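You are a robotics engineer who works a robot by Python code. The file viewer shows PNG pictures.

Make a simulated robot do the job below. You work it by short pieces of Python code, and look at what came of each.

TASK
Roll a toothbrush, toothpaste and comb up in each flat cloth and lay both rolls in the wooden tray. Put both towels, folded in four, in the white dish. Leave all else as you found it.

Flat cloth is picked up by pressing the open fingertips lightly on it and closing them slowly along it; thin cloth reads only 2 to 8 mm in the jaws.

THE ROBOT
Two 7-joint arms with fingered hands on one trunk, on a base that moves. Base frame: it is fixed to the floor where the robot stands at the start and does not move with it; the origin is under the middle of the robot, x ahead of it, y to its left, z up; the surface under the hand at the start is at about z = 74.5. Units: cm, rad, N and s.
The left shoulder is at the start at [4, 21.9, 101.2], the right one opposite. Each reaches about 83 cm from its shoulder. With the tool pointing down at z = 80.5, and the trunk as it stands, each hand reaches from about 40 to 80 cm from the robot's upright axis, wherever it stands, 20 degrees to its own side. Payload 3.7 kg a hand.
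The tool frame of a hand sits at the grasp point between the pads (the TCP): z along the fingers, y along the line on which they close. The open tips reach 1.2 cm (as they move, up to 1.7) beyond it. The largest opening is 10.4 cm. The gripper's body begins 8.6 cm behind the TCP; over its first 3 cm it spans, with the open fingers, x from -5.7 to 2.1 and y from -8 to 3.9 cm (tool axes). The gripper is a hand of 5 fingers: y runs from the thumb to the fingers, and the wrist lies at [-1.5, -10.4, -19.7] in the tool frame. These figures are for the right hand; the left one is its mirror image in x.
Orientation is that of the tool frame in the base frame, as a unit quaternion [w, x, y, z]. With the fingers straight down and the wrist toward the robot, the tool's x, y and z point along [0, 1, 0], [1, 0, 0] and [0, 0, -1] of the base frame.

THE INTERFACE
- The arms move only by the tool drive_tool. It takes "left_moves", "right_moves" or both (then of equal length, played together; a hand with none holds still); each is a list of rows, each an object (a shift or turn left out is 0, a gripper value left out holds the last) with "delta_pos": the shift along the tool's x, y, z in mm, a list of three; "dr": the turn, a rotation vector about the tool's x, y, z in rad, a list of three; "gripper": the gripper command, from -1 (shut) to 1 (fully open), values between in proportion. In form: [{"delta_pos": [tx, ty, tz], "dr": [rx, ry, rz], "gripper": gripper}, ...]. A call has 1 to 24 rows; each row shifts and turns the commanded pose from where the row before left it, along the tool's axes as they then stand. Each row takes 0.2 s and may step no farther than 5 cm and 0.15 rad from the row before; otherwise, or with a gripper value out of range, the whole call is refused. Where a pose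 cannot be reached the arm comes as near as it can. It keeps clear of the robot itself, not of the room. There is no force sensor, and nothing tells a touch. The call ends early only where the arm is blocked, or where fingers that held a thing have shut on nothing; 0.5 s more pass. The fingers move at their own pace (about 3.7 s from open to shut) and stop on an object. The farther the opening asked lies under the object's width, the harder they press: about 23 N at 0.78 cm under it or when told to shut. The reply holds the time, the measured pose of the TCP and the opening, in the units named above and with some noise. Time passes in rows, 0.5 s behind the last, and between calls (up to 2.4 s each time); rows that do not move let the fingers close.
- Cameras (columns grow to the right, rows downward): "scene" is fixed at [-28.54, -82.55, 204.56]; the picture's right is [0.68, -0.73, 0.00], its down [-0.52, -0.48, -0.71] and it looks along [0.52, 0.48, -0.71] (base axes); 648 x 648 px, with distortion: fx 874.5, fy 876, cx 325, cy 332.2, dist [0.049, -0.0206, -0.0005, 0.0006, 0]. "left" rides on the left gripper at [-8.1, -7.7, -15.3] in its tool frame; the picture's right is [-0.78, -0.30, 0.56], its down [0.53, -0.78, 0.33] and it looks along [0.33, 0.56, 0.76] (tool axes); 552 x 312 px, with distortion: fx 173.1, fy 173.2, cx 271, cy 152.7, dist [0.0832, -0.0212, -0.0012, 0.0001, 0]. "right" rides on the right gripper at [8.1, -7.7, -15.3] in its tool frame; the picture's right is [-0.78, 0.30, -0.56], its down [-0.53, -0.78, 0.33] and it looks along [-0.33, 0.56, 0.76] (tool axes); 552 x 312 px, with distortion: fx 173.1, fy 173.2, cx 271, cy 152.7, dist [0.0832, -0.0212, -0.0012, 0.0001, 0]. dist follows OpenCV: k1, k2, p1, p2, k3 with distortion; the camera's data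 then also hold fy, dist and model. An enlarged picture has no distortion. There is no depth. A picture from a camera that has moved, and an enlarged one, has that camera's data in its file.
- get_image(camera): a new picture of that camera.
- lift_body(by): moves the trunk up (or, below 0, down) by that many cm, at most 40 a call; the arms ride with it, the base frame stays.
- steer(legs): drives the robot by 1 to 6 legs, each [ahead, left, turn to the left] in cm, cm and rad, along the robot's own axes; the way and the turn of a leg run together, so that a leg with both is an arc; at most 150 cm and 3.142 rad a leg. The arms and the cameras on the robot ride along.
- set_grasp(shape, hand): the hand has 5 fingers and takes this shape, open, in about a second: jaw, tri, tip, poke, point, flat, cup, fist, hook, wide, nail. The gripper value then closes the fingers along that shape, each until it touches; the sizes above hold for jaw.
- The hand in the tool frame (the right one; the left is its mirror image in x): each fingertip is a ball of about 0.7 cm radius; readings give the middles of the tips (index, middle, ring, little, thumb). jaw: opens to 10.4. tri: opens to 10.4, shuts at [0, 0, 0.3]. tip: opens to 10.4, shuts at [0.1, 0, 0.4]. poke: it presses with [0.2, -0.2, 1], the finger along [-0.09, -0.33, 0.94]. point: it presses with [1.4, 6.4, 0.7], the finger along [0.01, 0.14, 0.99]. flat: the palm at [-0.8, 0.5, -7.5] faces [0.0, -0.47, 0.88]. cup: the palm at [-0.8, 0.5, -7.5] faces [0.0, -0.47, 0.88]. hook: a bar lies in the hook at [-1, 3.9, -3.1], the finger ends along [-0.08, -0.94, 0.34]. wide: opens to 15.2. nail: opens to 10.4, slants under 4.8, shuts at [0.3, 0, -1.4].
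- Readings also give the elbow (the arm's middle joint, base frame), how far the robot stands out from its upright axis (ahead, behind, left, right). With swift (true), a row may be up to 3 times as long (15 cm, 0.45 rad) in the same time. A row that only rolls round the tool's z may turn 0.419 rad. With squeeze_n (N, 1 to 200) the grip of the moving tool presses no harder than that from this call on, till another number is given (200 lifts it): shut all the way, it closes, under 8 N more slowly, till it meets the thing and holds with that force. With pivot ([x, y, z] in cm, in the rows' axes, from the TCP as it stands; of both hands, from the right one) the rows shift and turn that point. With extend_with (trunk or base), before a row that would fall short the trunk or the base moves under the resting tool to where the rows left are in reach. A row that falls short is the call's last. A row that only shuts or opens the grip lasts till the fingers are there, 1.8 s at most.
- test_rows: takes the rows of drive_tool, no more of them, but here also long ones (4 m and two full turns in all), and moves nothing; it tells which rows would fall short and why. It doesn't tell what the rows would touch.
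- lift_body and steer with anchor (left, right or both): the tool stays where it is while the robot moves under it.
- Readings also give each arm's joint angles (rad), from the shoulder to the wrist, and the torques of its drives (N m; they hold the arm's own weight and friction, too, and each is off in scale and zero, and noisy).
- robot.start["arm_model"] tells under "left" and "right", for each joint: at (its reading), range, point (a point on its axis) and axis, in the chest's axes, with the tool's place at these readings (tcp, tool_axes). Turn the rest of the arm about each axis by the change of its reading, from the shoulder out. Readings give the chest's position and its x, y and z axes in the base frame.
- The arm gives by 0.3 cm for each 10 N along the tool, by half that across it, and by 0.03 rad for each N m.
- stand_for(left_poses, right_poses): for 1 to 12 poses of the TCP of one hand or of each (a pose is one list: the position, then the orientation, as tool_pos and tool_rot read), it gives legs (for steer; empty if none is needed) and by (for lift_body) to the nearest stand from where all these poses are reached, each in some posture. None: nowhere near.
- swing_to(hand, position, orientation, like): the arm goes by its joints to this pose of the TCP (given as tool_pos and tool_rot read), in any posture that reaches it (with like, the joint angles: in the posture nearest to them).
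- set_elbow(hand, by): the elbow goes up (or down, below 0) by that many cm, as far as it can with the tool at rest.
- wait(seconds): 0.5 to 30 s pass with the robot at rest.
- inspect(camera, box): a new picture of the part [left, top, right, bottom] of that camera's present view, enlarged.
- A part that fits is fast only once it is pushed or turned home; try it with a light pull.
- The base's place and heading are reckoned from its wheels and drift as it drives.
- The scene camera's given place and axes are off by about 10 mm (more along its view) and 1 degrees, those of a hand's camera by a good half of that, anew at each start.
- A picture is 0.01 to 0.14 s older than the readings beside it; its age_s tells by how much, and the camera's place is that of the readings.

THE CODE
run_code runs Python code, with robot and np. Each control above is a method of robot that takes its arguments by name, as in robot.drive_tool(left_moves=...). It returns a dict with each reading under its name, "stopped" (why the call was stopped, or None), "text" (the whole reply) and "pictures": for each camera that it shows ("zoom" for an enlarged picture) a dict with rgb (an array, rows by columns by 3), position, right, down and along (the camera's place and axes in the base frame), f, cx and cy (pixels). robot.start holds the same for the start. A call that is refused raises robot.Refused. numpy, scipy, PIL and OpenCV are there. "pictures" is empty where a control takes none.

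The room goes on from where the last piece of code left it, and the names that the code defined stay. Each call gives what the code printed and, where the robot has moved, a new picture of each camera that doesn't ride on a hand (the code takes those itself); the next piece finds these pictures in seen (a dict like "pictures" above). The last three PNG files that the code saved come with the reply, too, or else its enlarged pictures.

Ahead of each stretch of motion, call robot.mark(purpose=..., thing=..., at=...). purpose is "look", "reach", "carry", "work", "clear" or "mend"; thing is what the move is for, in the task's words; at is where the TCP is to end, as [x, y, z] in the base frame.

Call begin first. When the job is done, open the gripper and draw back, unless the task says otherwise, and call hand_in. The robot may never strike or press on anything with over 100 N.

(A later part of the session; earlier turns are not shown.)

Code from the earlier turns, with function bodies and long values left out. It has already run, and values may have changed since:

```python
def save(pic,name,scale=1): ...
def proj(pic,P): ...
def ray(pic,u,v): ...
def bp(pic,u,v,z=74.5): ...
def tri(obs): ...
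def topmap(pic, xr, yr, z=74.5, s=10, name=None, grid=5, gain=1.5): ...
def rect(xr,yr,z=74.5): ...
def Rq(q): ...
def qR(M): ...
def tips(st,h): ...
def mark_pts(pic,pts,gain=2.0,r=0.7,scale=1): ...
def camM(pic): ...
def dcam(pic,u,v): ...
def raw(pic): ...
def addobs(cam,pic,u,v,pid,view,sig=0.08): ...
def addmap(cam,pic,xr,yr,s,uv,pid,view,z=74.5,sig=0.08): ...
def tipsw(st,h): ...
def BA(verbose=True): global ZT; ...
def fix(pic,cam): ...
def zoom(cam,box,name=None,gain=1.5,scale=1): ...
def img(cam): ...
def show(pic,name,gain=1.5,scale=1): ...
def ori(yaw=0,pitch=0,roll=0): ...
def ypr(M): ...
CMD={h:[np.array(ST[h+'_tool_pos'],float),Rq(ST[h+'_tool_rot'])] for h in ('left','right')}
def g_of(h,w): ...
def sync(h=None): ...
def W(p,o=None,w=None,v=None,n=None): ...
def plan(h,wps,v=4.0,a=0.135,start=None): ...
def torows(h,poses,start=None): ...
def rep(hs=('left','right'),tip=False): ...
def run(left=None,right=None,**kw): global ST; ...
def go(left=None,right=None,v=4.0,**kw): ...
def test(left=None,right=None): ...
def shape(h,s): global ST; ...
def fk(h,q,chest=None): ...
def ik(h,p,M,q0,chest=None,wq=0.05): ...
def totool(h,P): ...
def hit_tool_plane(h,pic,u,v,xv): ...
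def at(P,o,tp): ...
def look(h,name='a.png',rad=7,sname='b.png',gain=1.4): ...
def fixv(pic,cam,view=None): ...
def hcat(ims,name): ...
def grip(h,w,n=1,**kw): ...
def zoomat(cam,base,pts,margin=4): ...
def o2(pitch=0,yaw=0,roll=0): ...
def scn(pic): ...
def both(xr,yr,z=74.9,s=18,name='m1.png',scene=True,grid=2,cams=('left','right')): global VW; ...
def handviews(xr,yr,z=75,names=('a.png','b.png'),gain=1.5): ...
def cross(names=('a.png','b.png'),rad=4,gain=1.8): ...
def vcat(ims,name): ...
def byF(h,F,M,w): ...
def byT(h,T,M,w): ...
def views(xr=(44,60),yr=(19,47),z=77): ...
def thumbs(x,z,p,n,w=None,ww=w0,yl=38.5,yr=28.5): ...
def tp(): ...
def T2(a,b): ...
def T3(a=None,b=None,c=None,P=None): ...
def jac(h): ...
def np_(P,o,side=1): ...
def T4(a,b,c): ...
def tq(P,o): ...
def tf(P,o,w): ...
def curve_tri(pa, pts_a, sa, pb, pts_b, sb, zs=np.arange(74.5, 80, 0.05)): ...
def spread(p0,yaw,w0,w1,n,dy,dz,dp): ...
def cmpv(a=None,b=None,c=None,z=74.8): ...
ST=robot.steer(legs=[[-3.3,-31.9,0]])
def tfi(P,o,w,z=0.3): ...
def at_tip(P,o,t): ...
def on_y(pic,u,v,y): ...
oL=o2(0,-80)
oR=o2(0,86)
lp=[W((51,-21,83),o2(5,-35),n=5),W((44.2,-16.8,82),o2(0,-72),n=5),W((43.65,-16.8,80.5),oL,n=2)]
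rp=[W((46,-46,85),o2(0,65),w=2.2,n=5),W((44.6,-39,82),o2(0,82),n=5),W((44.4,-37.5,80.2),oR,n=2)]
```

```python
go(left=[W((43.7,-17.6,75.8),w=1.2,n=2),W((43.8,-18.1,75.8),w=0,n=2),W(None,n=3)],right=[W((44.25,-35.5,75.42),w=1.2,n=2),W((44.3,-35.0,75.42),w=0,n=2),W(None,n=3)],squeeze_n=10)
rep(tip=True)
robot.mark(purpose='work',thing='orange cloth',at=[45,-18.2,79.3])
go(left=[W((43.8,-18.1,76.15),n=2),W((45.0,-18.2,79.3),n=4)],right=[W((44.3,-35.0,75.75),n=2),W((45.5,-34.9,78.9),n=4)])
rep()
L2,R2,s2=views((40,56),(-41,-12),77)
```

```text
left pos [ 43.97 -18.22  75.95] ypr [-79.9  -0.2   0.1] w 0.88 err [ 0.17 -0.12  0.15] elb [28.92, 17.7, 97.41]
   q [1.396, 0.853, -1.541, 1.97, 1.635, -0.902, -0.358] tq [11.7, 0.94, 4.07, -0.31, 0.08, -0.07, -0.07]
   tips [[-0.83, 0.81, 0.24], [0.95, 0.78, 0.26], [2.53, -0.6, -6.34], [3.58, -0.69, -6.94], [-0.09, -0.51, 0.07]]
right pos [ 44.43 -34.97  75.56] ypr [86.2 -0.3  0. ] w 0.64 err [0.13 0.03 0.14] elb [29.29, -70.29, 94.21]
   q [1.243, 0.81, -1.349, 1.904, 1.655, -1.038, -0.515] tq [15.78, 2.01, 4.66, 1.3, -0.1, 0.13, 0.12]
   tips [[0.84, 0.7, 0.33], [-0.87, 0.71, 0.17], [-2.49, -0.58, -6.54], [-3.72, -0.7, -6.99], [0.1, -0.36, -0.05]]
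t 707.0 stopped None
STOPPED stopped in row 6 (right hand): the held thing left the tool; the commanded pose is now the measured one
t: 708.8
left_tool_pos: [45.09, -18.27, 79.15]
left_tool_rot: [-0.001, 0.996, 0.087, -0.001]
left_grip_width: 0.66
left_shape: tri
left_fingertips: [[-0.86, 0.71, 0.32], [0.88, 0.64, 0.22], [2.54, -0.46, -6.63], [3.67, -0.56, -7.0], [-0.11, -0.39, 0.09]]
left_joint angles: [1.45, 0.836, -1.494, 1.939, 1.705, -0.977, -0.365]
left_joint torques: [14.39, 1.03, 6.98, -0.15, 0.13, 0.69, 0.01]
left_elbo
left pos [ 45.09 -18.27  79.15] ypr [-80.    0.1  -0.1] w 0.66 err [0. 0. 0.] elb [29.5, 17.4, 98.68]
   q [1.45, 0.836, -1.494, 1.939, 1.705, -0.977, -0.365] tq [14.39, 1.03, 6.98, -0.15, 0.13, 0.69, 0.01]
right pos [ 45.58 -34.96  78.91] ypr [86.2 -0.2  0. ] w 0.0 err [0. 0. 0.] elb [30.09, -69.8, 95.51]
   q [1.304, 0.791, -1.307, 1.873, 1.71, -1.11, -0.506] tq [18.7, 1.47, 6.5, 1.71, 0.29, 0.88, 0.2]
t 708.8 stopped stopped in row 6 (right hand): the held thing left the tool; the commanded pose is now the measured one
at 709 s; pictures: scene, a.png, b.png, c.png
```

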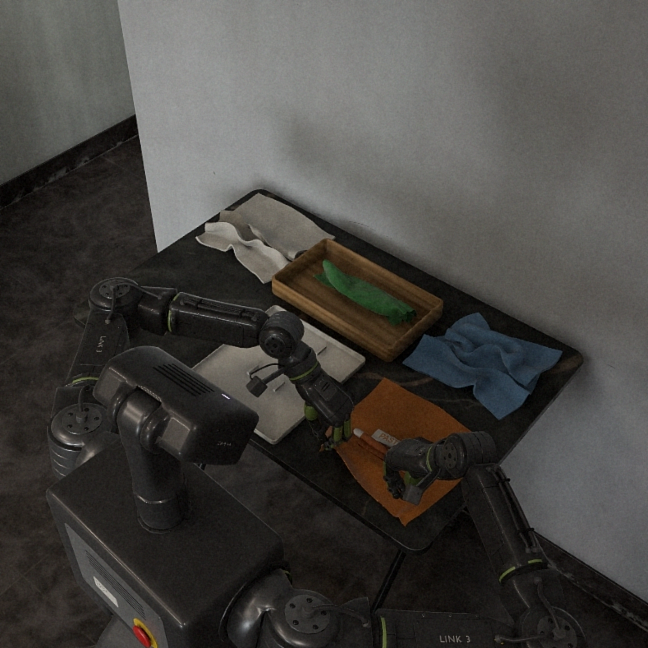

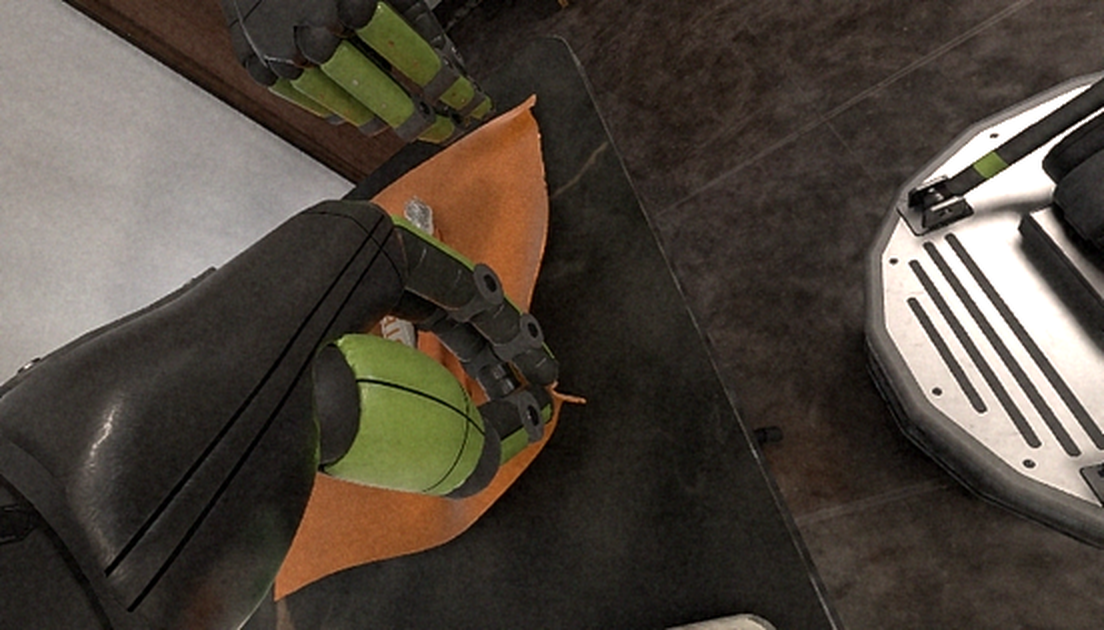

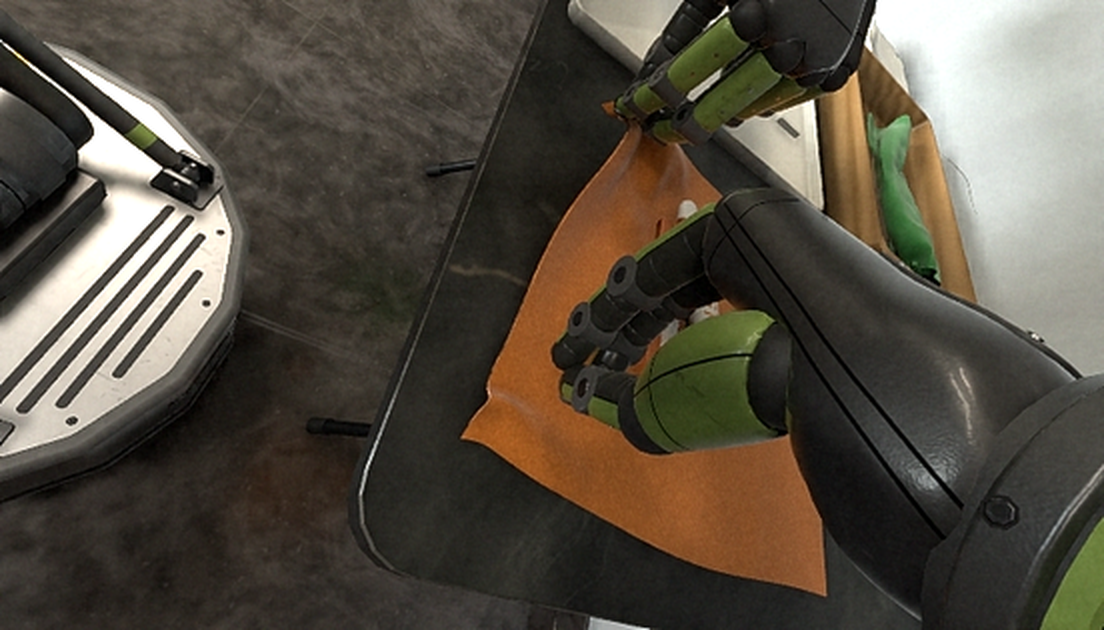

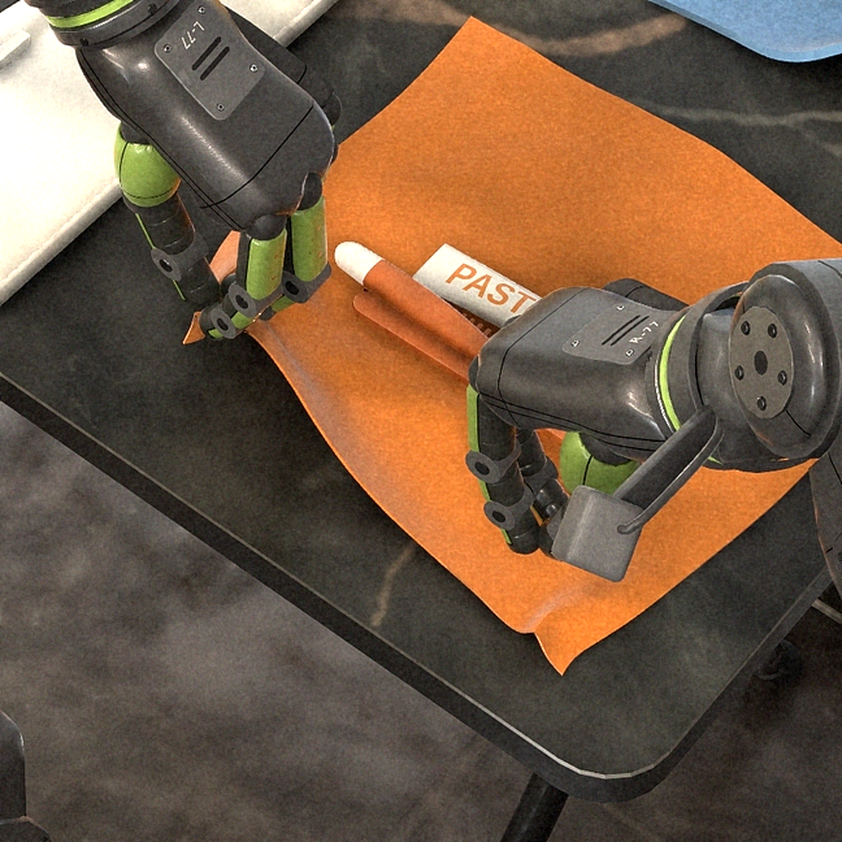

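```python
both((38,54),(-42,-24),z=74.9,s=26,name='m1.png',cams=('right',))
print(T3(None,(460,437),(562,674)),T3(None,(489,393),(530,632)))
```

```text
(array([ 43.34, -37.8 ,  74.55]), array([0.19, 0.19])) (array([ 43.16, -36.26,  76.21]), array([0.2, 0.2]))
at 709 s; pictures: m1.png
```

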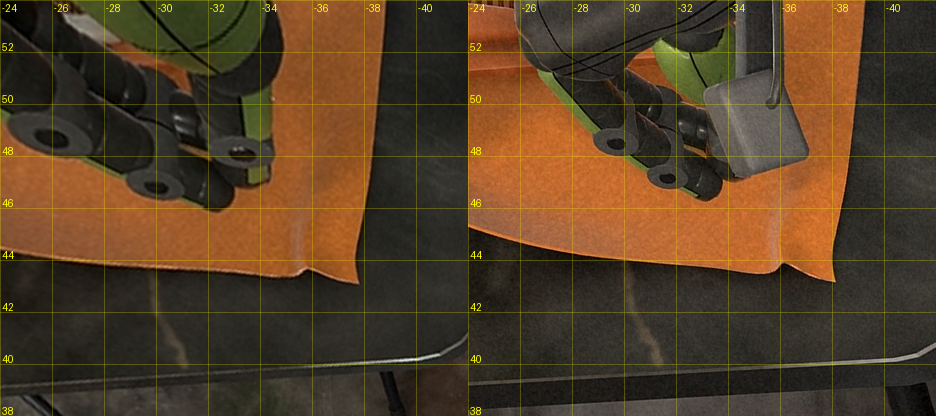

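```python
robot.mark(purpose='mend',thing='near edge of the orange cloth',at=[44.6,-35.0,75.35])
go(right=[W((45.0,-35.0,77.8),w=3.2,n=4),W((44.6,-34.95,76.3),n=2),W((44.6,-34.95,75.33),n=2)])
rep(('right',)); print(tips(ST,'right').round(2)[[0,1,4]])
go(right=[W((44.6,-34.65,75.35),w=2.2,n=2),W((44.65,-34.3,75.35),w=1.2,n=2),W((44.7,-34.0,75.38),w=0,n=2),W(None,n=3)],squeeze_n=12)
rep(('right',),tip=True)
L2,R2,s2=views((40,50),(-41,-28),76)
```

```text
right pos [ 44.66 -34.89  75.67] ypr [86.1 -0.2 -0.1] w 3.26 err [0.06 0.06 0.34] elb [29.38, -70.11, 94.01]
   q [1.236, 0.801, -1.333, 1.895, 1.648, -1.052, -0.511] tq [15.5, 0.68, 4.19, 0.73, -0.13, 0.43, 0.09]
t 711.1 stopped None
[[ 43.98 -32.6   75.3 ]
 [ 45.67 -32.64  75.3 ]
 [ 44.31 -37.28  75.47]]
right pos [ 44.83 -33.94  75.52] ypr [86.1 -0.2 -0.1] w 0.84 err [0.13 0.06 0.14] elb [29.89, -69.5, 93.8]
   q [1.236, 0.775, -1.339, 1.887, 1.632, -1.049, -0.492] tq [16.5, 1.02, 5.08, 1.68, 0.21, 0.37, 0.15]
   tips [[0.8, 0.86, 0.16], [-0.87, 0.59, 0.09], [-2.47, -0.51, -6.47], [-3.68, -0.63, -6.98], [0.06, 0.01, -0.09]]
t 713.2 stopped None
at 713 s; pictures: scene, a.png, b.png, c.png
```

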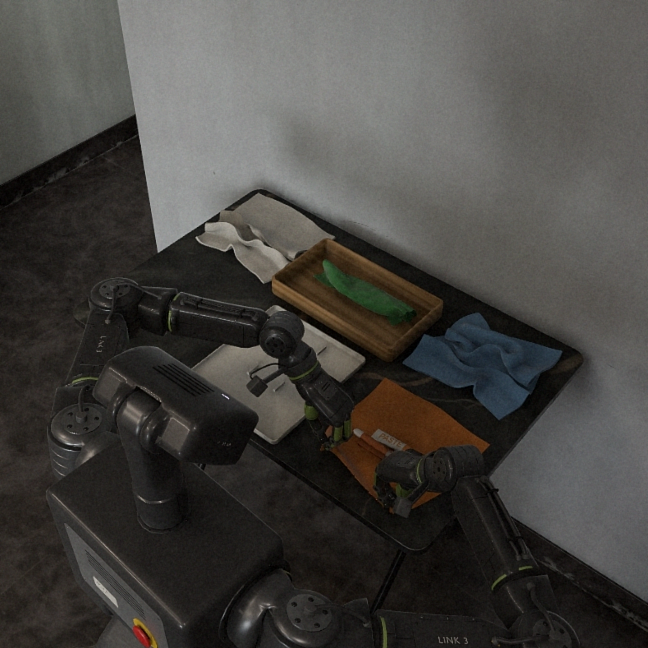

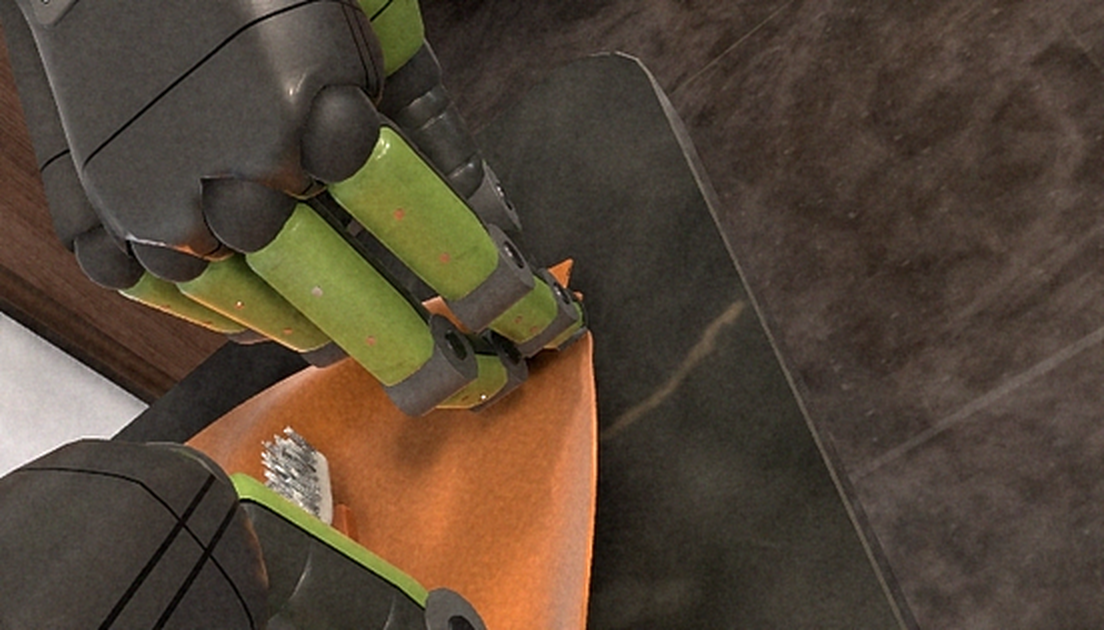

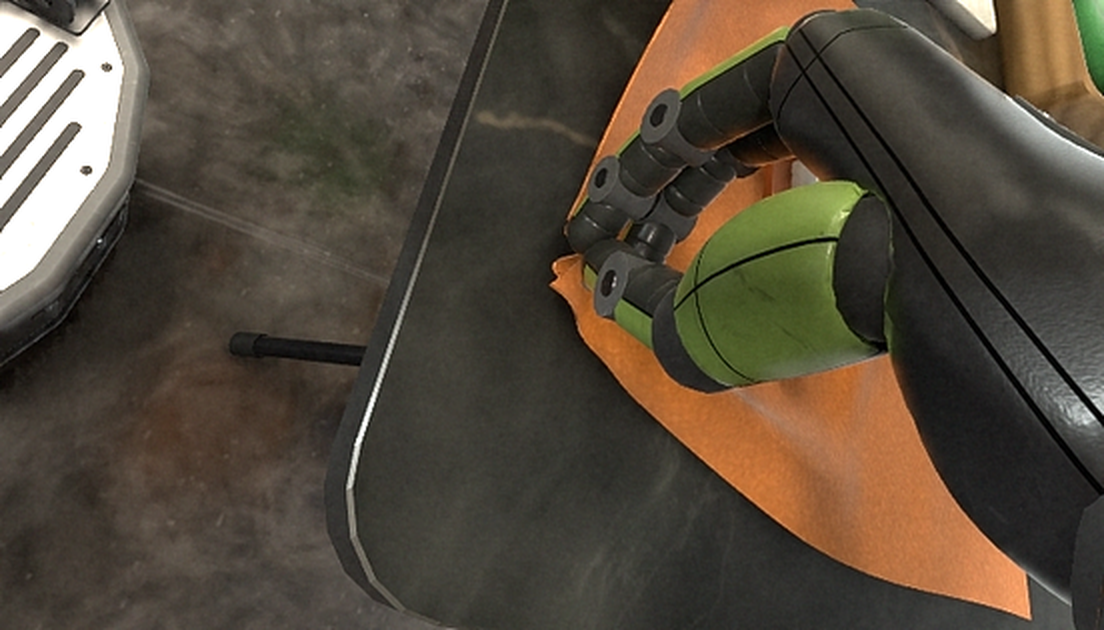

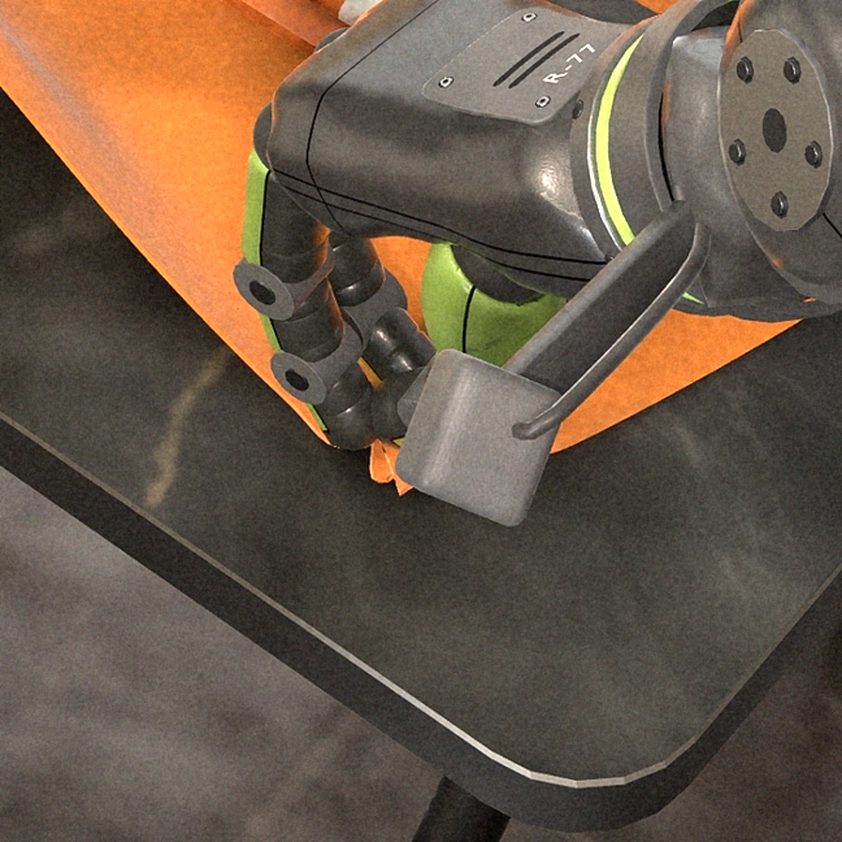

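```python
robot.mark(purpose='work',thing='orange cloth',at=[45.5,-34.0,78.9])
go(right=[W((44.7,-34.0,75.75),n=2),W((45.5,-33.9,78.9),n=4)])
rep(tip=True)
L2,R2,s2=views((40,56),(-41,-12),77)
```

```text
STOPPED stopped in row 6 (right hand): the held thing left the tool; the commanded pose is now the measured one
t: 714.7
left_tool_pos: [45.12, -18.25, 79.15]
left_tool_rot: [-0.001, 0.996, 0.087, -0.001]
left_grip_width: 0.65
left_shape: tri
left_fingertips: [[-0.86, 0.71, 0.32], [0.88, 0.64, 0.22], [2.54, -0.46, -6.63], [3.67, -0.56, -7.0], [-0.11, -0.39, 0.09]]
left_joint angles: [1.449, 0.836, -1.492, 1.937, 1.705, -0.977, -0.365]
left_joint torques: [14.29, 0.8, 7.04, -0.24, 0.2, 0.66, -0.06]
left_elbo
left pos [ 45.12 -18.25  79.15] ypr [-80.    0.1  -0.1] w 0.65 err [0.03 0.02 0.  ] elb [29.49, 17.41, 98.59]
   q [1.449, 0.836, -1.492, 1.937, 1.705, -0.977, -0.365] tq [14.29, 0.8, 7.04, -0.24, 0.2, 0.66, -0.06]
   tips [[-0.86, 0.71, 0.32], [0.88, 0.64, 0.22], [2.54, -0.46, -6.63], [3.67, -0.56, -7.0], [-0.11, -0.39, 0.09]]
right pos [ 45.52 -33.87  78.85] ypr [86.2 -0.2 -0.1] w 0.0 err [0. 0. 0.] elb [30.6, -69.1, 95.12]
   q [1.293, 0.761, -1.299, 1.873, 1.684, -1.114, -0.476] tq [19.11, 0.78, 6.78, 1.31, 0.43, 0.78, 0.15]
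   tips [[0.82, 0.42, 0.42], [-0.88, 0.42, 0.33], [-2.57, -0.66, -5.74], [-3.63, -0.82, -6.42], [-0.07, -0.34, 0.15]]
t 714.7 stopped stopped in row 6 (right hand): the held thing left the tool; the commanded pose is now the measured one
at 715 s; pictures: scene, a.png, b.png, c.png
```

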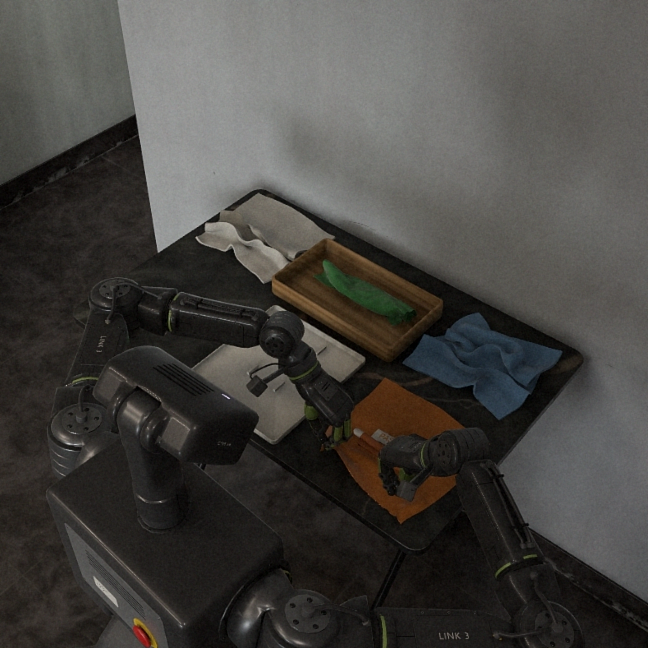

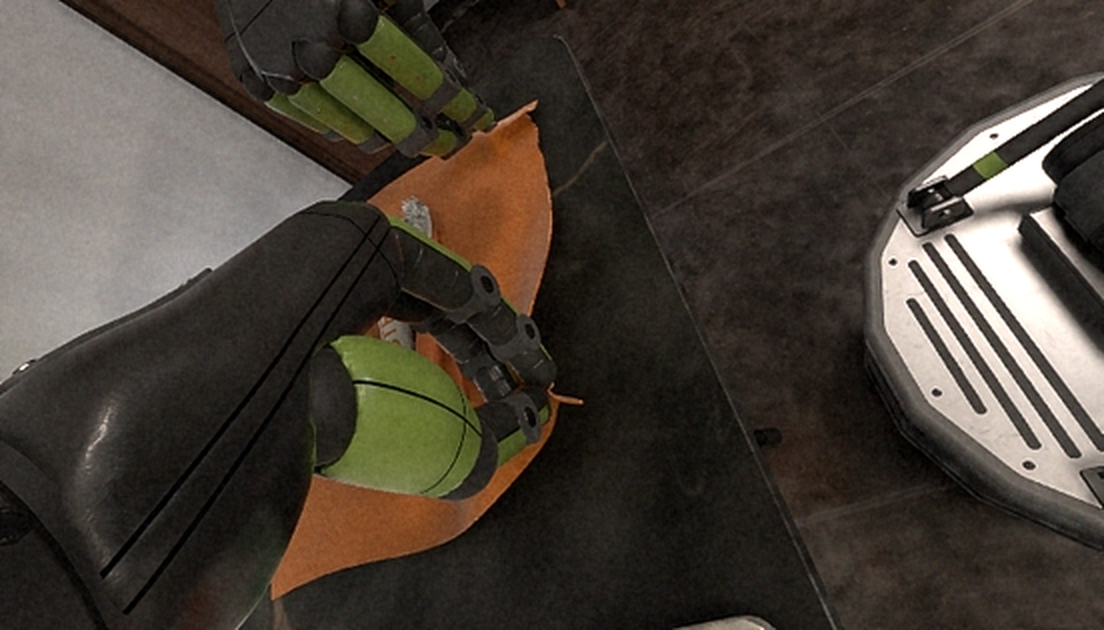

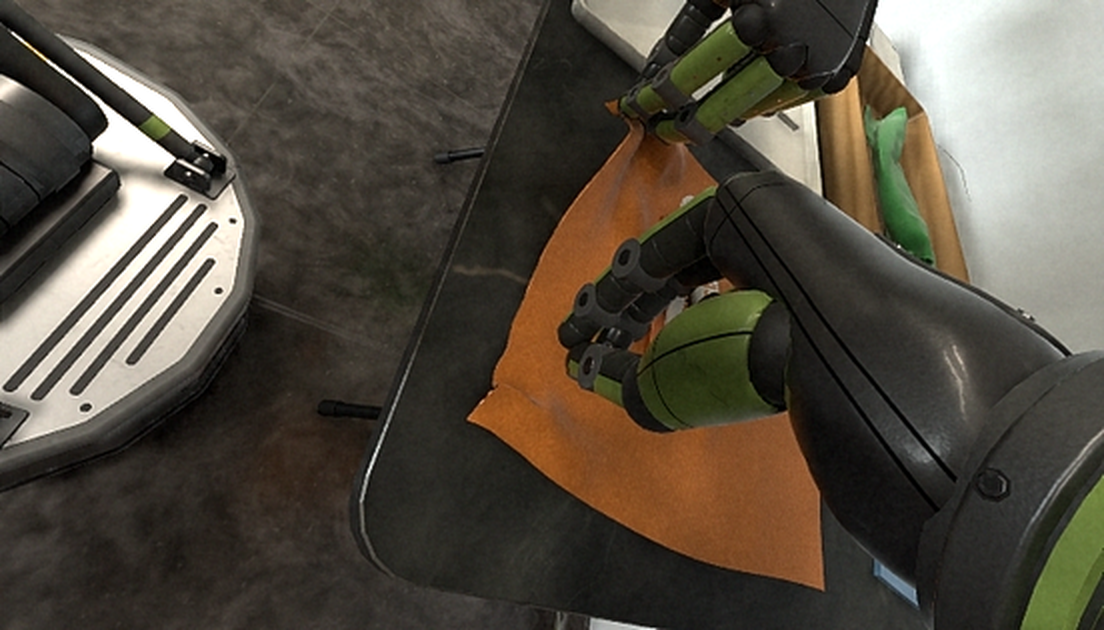

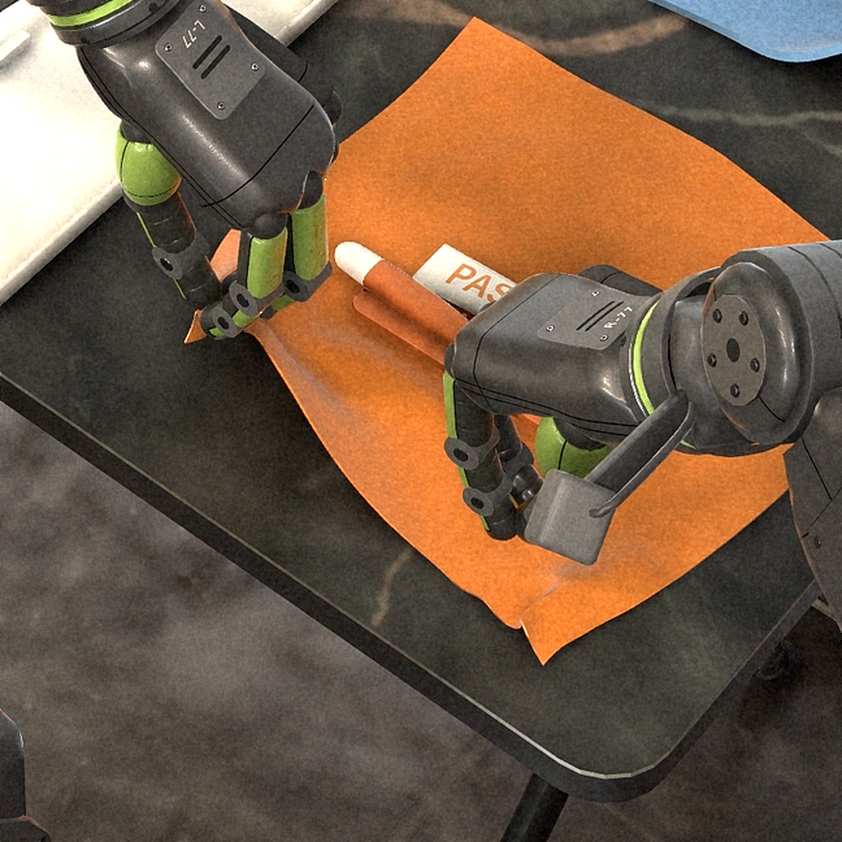

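```python
a=zoomat('right',img('right'),rect((42,48),(-39,-31),75)); c=scn(zoomat('scene',scn(img('scene')),rect((42,48),(-39,-31),75))); b=scn(zoomat('scene',scn(img('scene')),rect((42,49),(-22,-14),78)))
show(a,'a.png',1.5,2); show(b,'b.png',2,1.3); show(c,'c.png',2,1.3); R2=a; s2=c
```

```text
at 715 s; pictures: a.png, b.png, c.png
```

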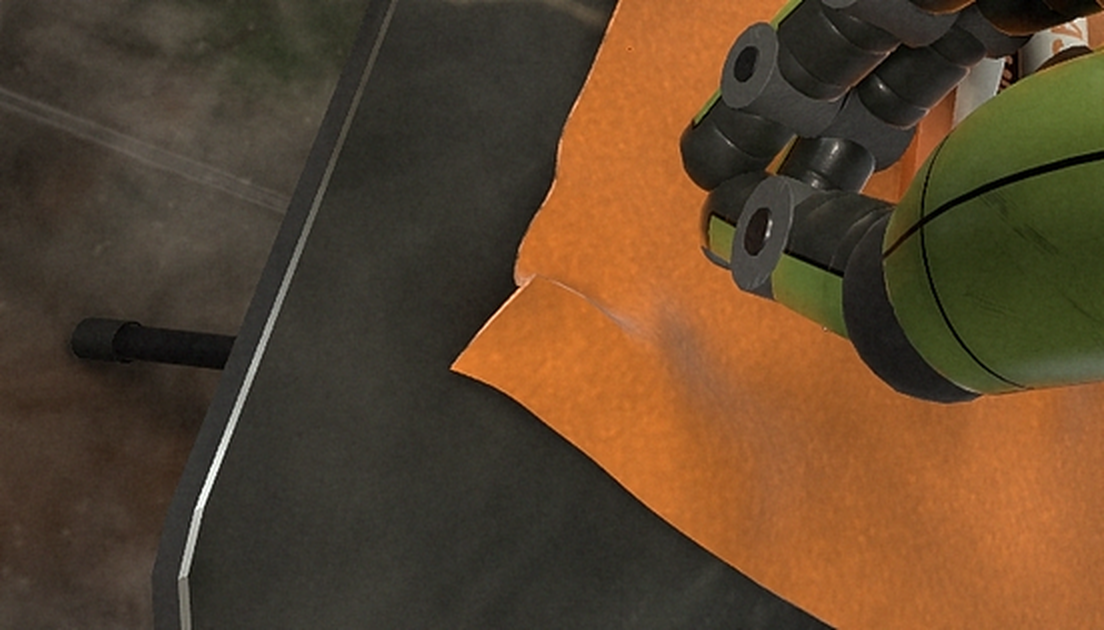

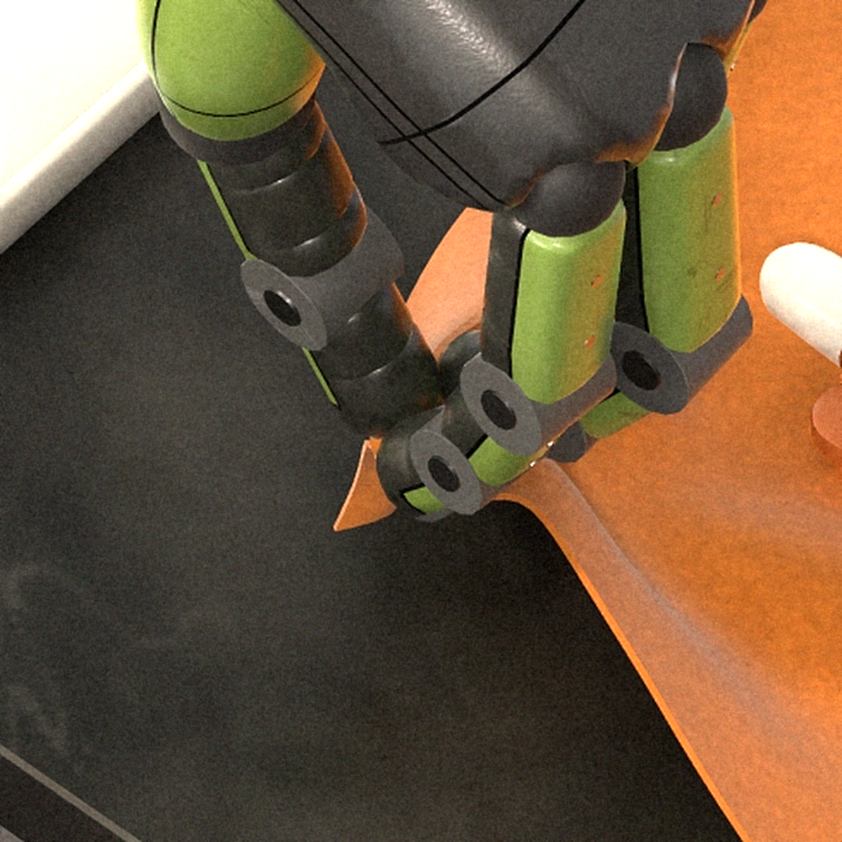

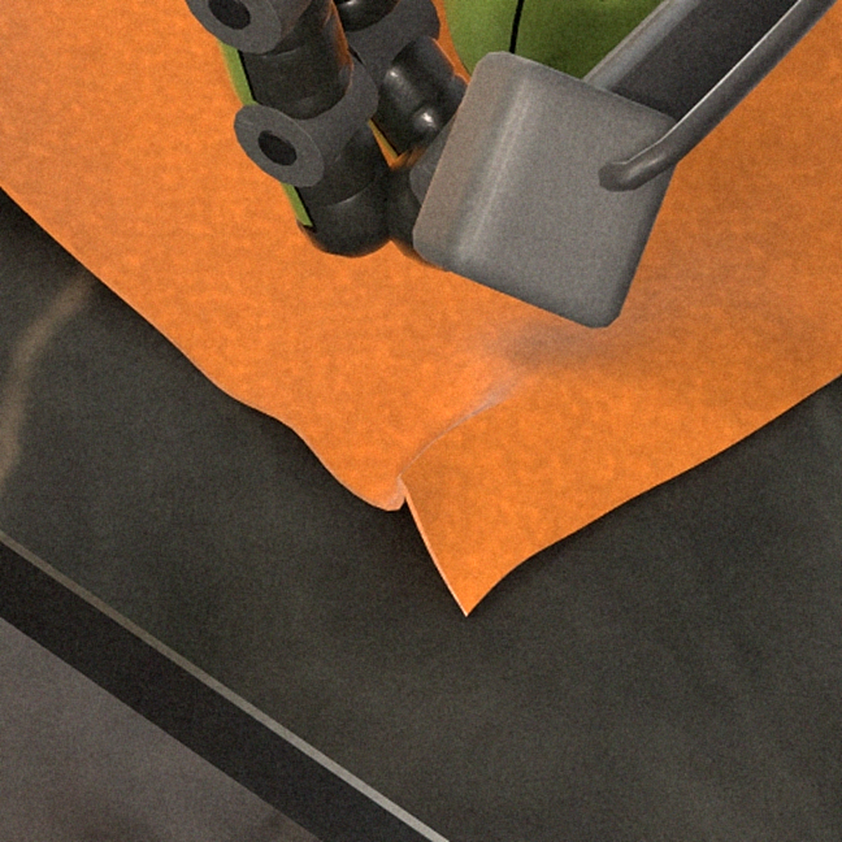

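```python
print(T3(None,(452,369),(466,614)),T3(None,(530,276),(402,480)), bp(R2,600/2,470/2,74.9), bp(R2,452/2,369/2,74.9), bp(R2,556/2,175/2,74.9))
robot.mark(purpose='mend',thing='near edge of the orange cloth',at=[44.9,-33.7,75.3])
go(right=[W((45.1,-33.7,77.8),w=4.4,n=6),W((44.9,-33.65,76.3),n=2),W((44.9,-33.65,75.3),n=2)])
rep(('right',)); print(tips(ST,'right').round(2)[[0,1,4]])
L2,R2,s2=views((40,50),(-41,-28),76)
```

```text
(array([ 43.44, -36.84,  74.01]), array([0.17, 0.17])) (array([ 43.14, -35.77,  76.58]), array([0.19, 0.19])) [ 46.114 -37.477  74.9  ] [ 43.051 -36.91   74.9  ] [ 43.626 -33.12   74.9  ]
right pos [ 44.92 -33.6   75.64] ypr [86.2 -0.2 -0.2] w 4.41 err [0.02 0.05 0.34] elb [30.19, -69.1, 93.6]
   q [1.229, 0.761, -1.325, 1.88, 1.623, -1.059, -0.485] tq [15.71, 0.55, 4.02, 0.87, -0.12, 0.38, 0.09]
t 717.9 stopped None
[[ 44.28 -30.62  75.27]
 [ 46.04 -30.76  75.31]
 [ 44.55 -36.56  75.35]]
at 718 s; pictures: scene, a.png, b.png, c.png
```

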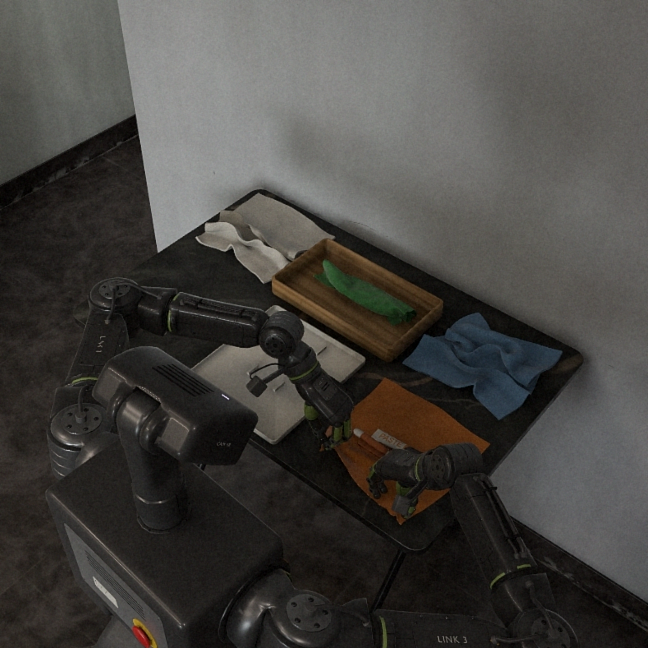

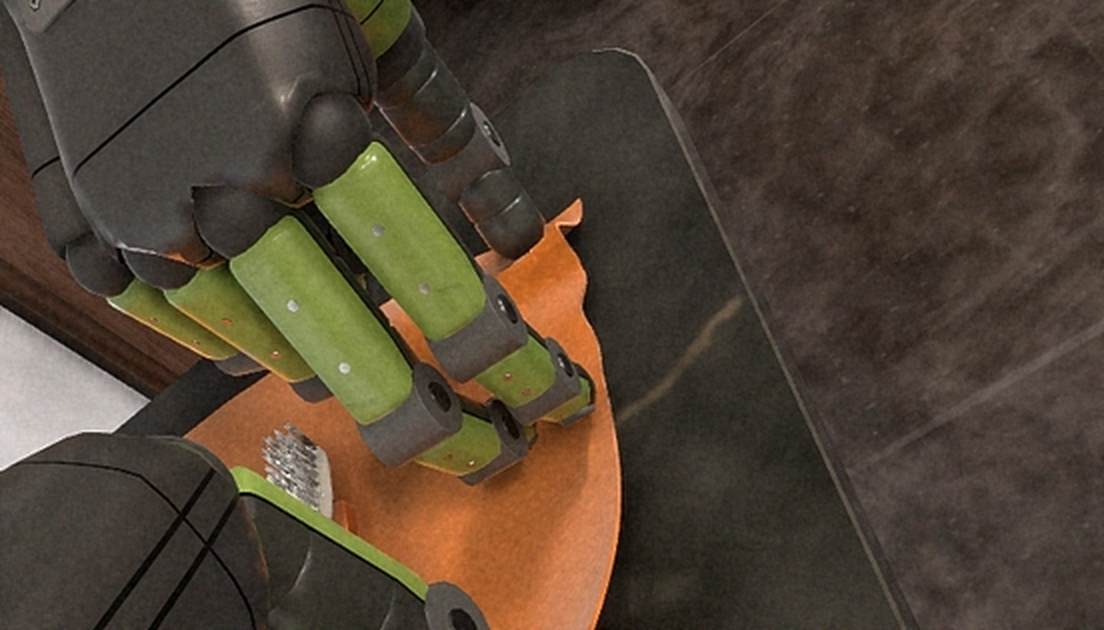

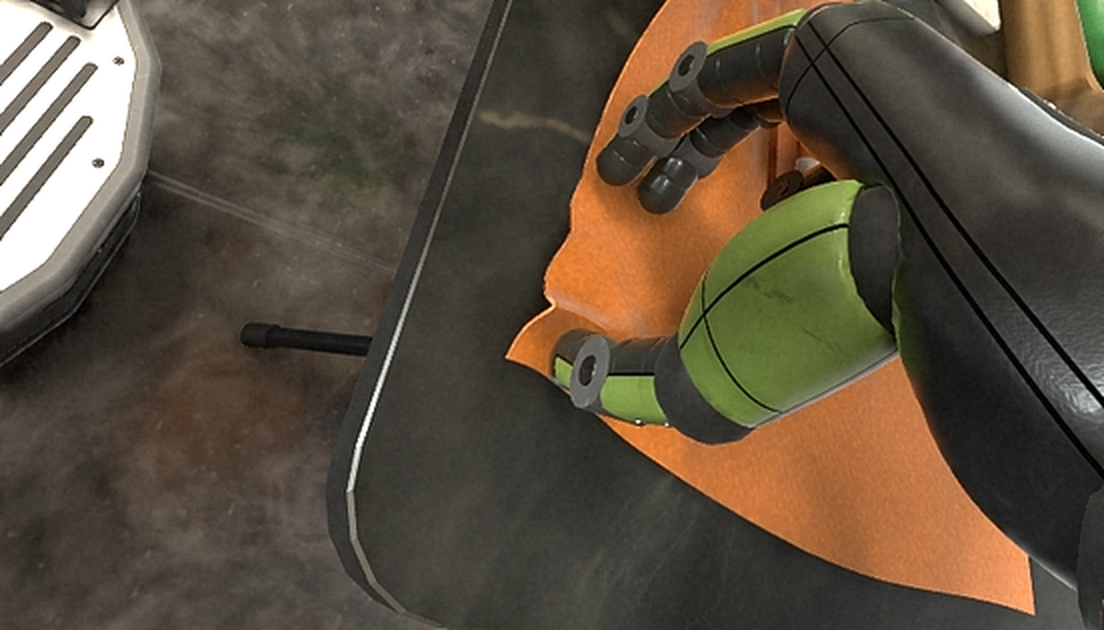

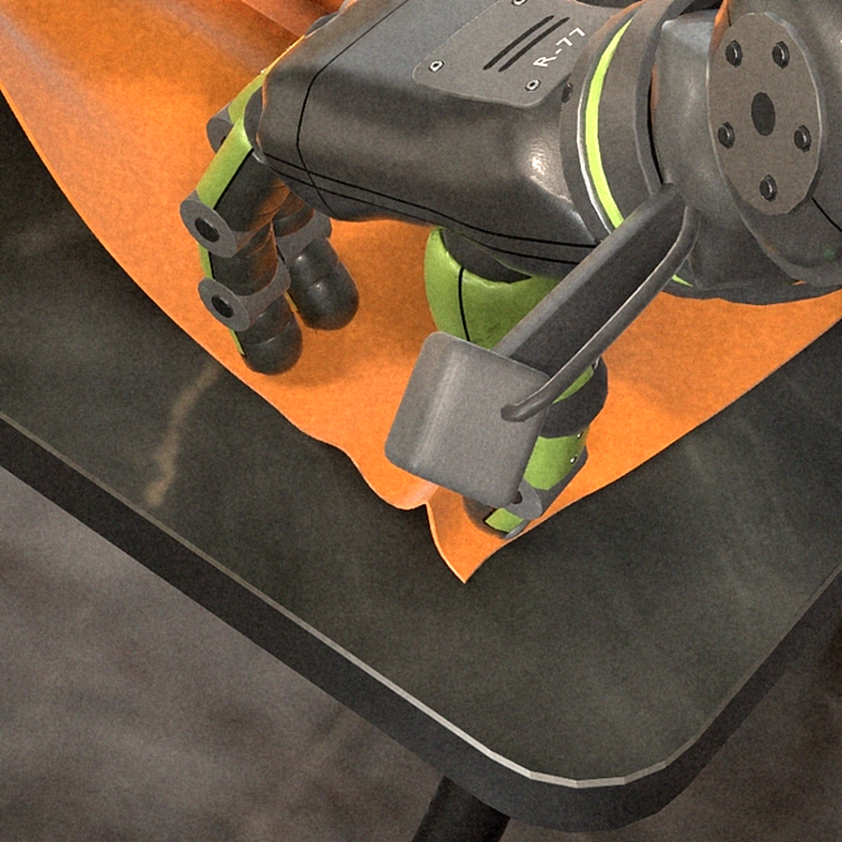

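```python
pl=CMD['left'][0].copy()
go(right=[W((44.9,-33.4,75.32),w=3.2,n=3),W((44.9,-33.2,75.34),w=2.0,n=3),W((44.9,-33.0,75.38),w=0,n=3),W(None,n=3)],
   left=[W(pl+[0,-0.3,-0.1],n=3),W(pl+[0,-0.6,-0.2],n=3),W(pl+[0,-0.9,-0.3],n=3),W(None,n=3)],squeeze_n=9)
rep(tip=True)
L2,R2,s2=views((40,50),(-41,-28),76)
```

```text
left pos [ 45.05 -19.17  78.85] ypr [-80.    0.1  -0.1] w 0.46 err [-0.04 -0.   -0.  ] elb [29.99, 16.78, 98.5]
   q [1.445, 0.81, -1.497, 1.934, 1.684, -0.969, -0.34] tq [14.32, 1.13, 7.05, -0.47, 0.18, 0.63, -0.04]
   tips [[-0.86, 0.71, 0.32], [0.88, 0.64, 0.22], [2.54, -0.46, -6.63], [3.67, -0.56, -7.0], [-0.11, -0.39, 0.09]]
right pos [ 44.94 -32.98  75.55] ypr [86.2 -0.3 -0.1] w 0.92 err [0.04 0.02 0.17] elb [30.49, -68.71, 93.4]
   q [1.229, 0.745, -1.326, 1.878, 1.613, -1.058, -0.471] tq [16.78, 1.25, 5.02, 1.42, 0.09, 0.18, 0.12]
   tips [[0.76, 1.04, 0.35], [-0.9, 0.85, 0.21], [-2.51, -0.46, -6.58], [-3.71, -0.55, -7.16], [-0.03, -0.61, 0.12]]
t 720.7 stopped None
at 721 s; pictures: scene, a.png, b.png, c.png
```

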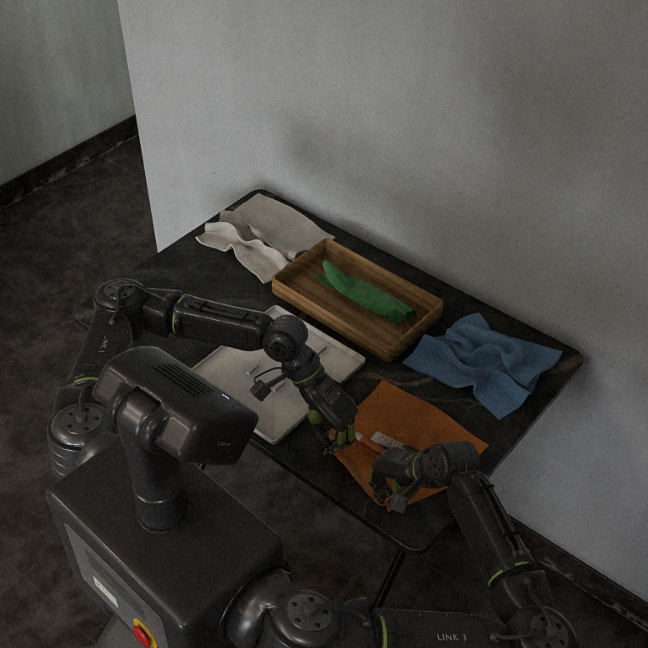

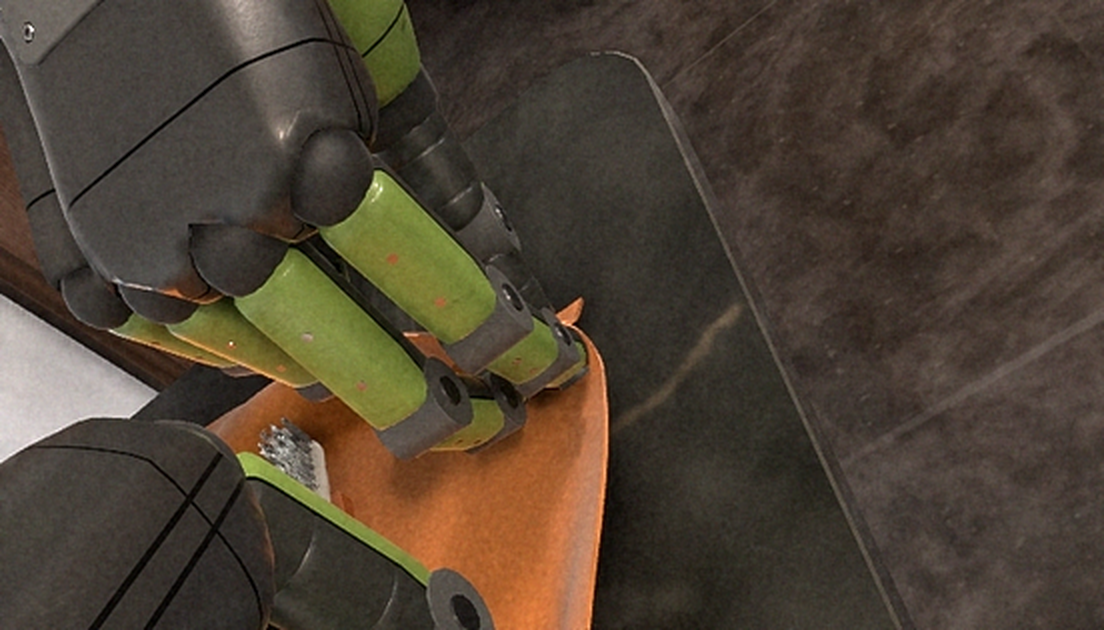

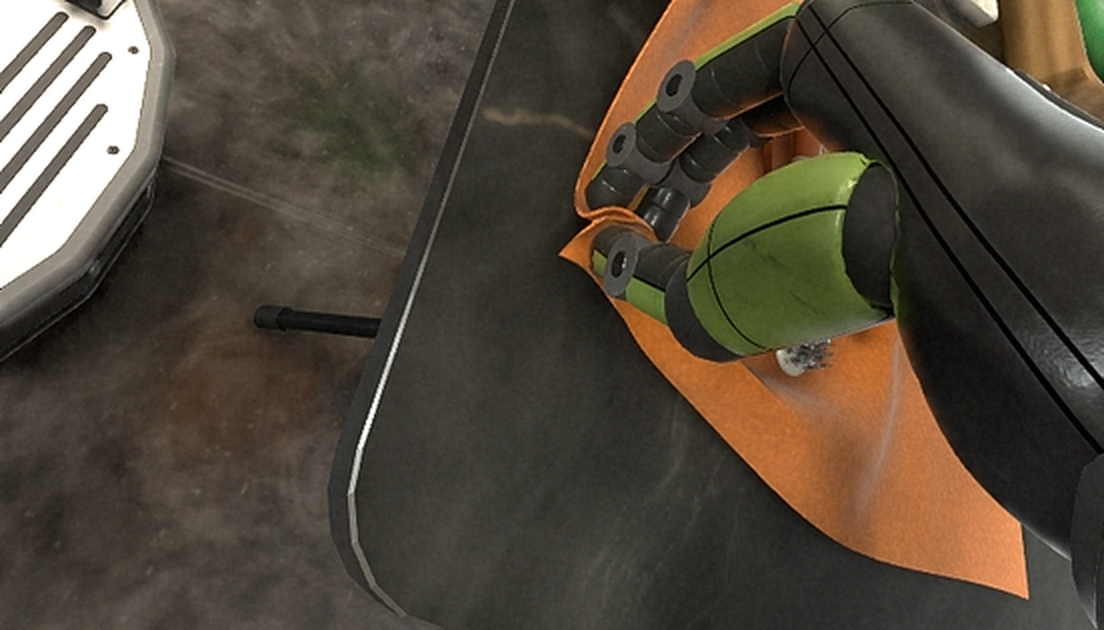

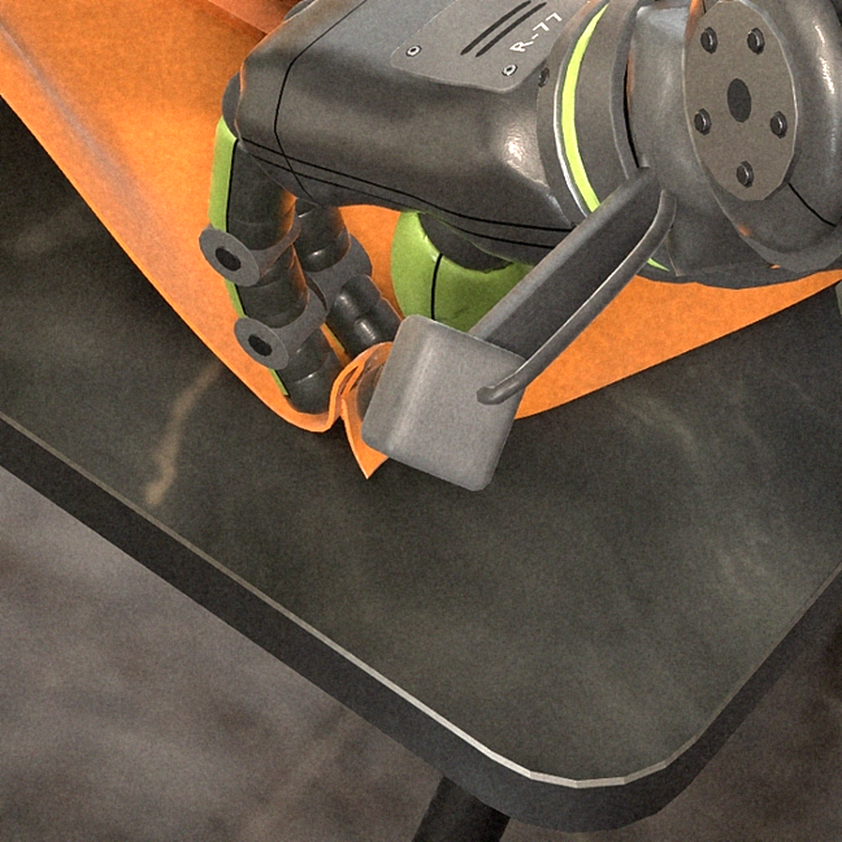

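```python
robot.mark(purpose='work',thing='orange cloth',at=[50.5,-19.2,81.8])
go(right=[W((44.9,-33.0,75.75),n=2),W((46.0,-33.0,78.7),n=4),W((48.2,-33.0,80.8),o2(0,88),n=3),W((51.0,-33.0,81.5),o2(0,90),n=3)],
   left=[W(None,n=2),W((45.6,-19.2,79.1),n=4),W((47.8,-19.2,81.2),o2(0,-83),n=3),W((50.6,-19.2,81.9),o2(0,-86),n=3)])
rep(tip=True)
L2,R2,s2=views((44,60),(-41,-12),77)
```

```text
left pos [ 50.63 -19.21  81.93] ypr [-85.8  -0.2  -0.1] w 0.46 err [ 0.03 -0.01  0.03] elb [32.5, 13.8, 99.1]
   q [1.473, 0.689, -1.417, 1.648, 1.862, -1.121, -0.62] tq [17.05, 1.0, 7.07, -0.38, 0.26, 0.63, 0.02]
   tips [[-0.86, 0.71, 0.32], [0.88, 0.64, 0.22], [2.54, -0.46, -6.63], [3.67, -0.56, -7.0], [-0.11, -0.39, 0.09]]
right pos [ 50.99 -32.97  81.52] ypr [90.2  0.2  0.1] w 0.58 err [-0.01  0.03  0.02] elb [33.59, -65.4, 96.3]
   q [1.363, 0.614, -1.264, 1.59, 1.789, -1.241, -0.667] tq [21.44, 0.94, 6.55, 1.58, 0.36, 0.85, 0.22]
   tips [[0.77, 0.86, 0.31], [-0.9, 0.78, 0.29], [-2.51, -0.46, -6.58], [-3.71, -0.55, -7.16], [0.13, -0.56, 0.14]]
t 723.7 stopped None
at 724 s; pictures: scene, a.png, b.png, c.png
```

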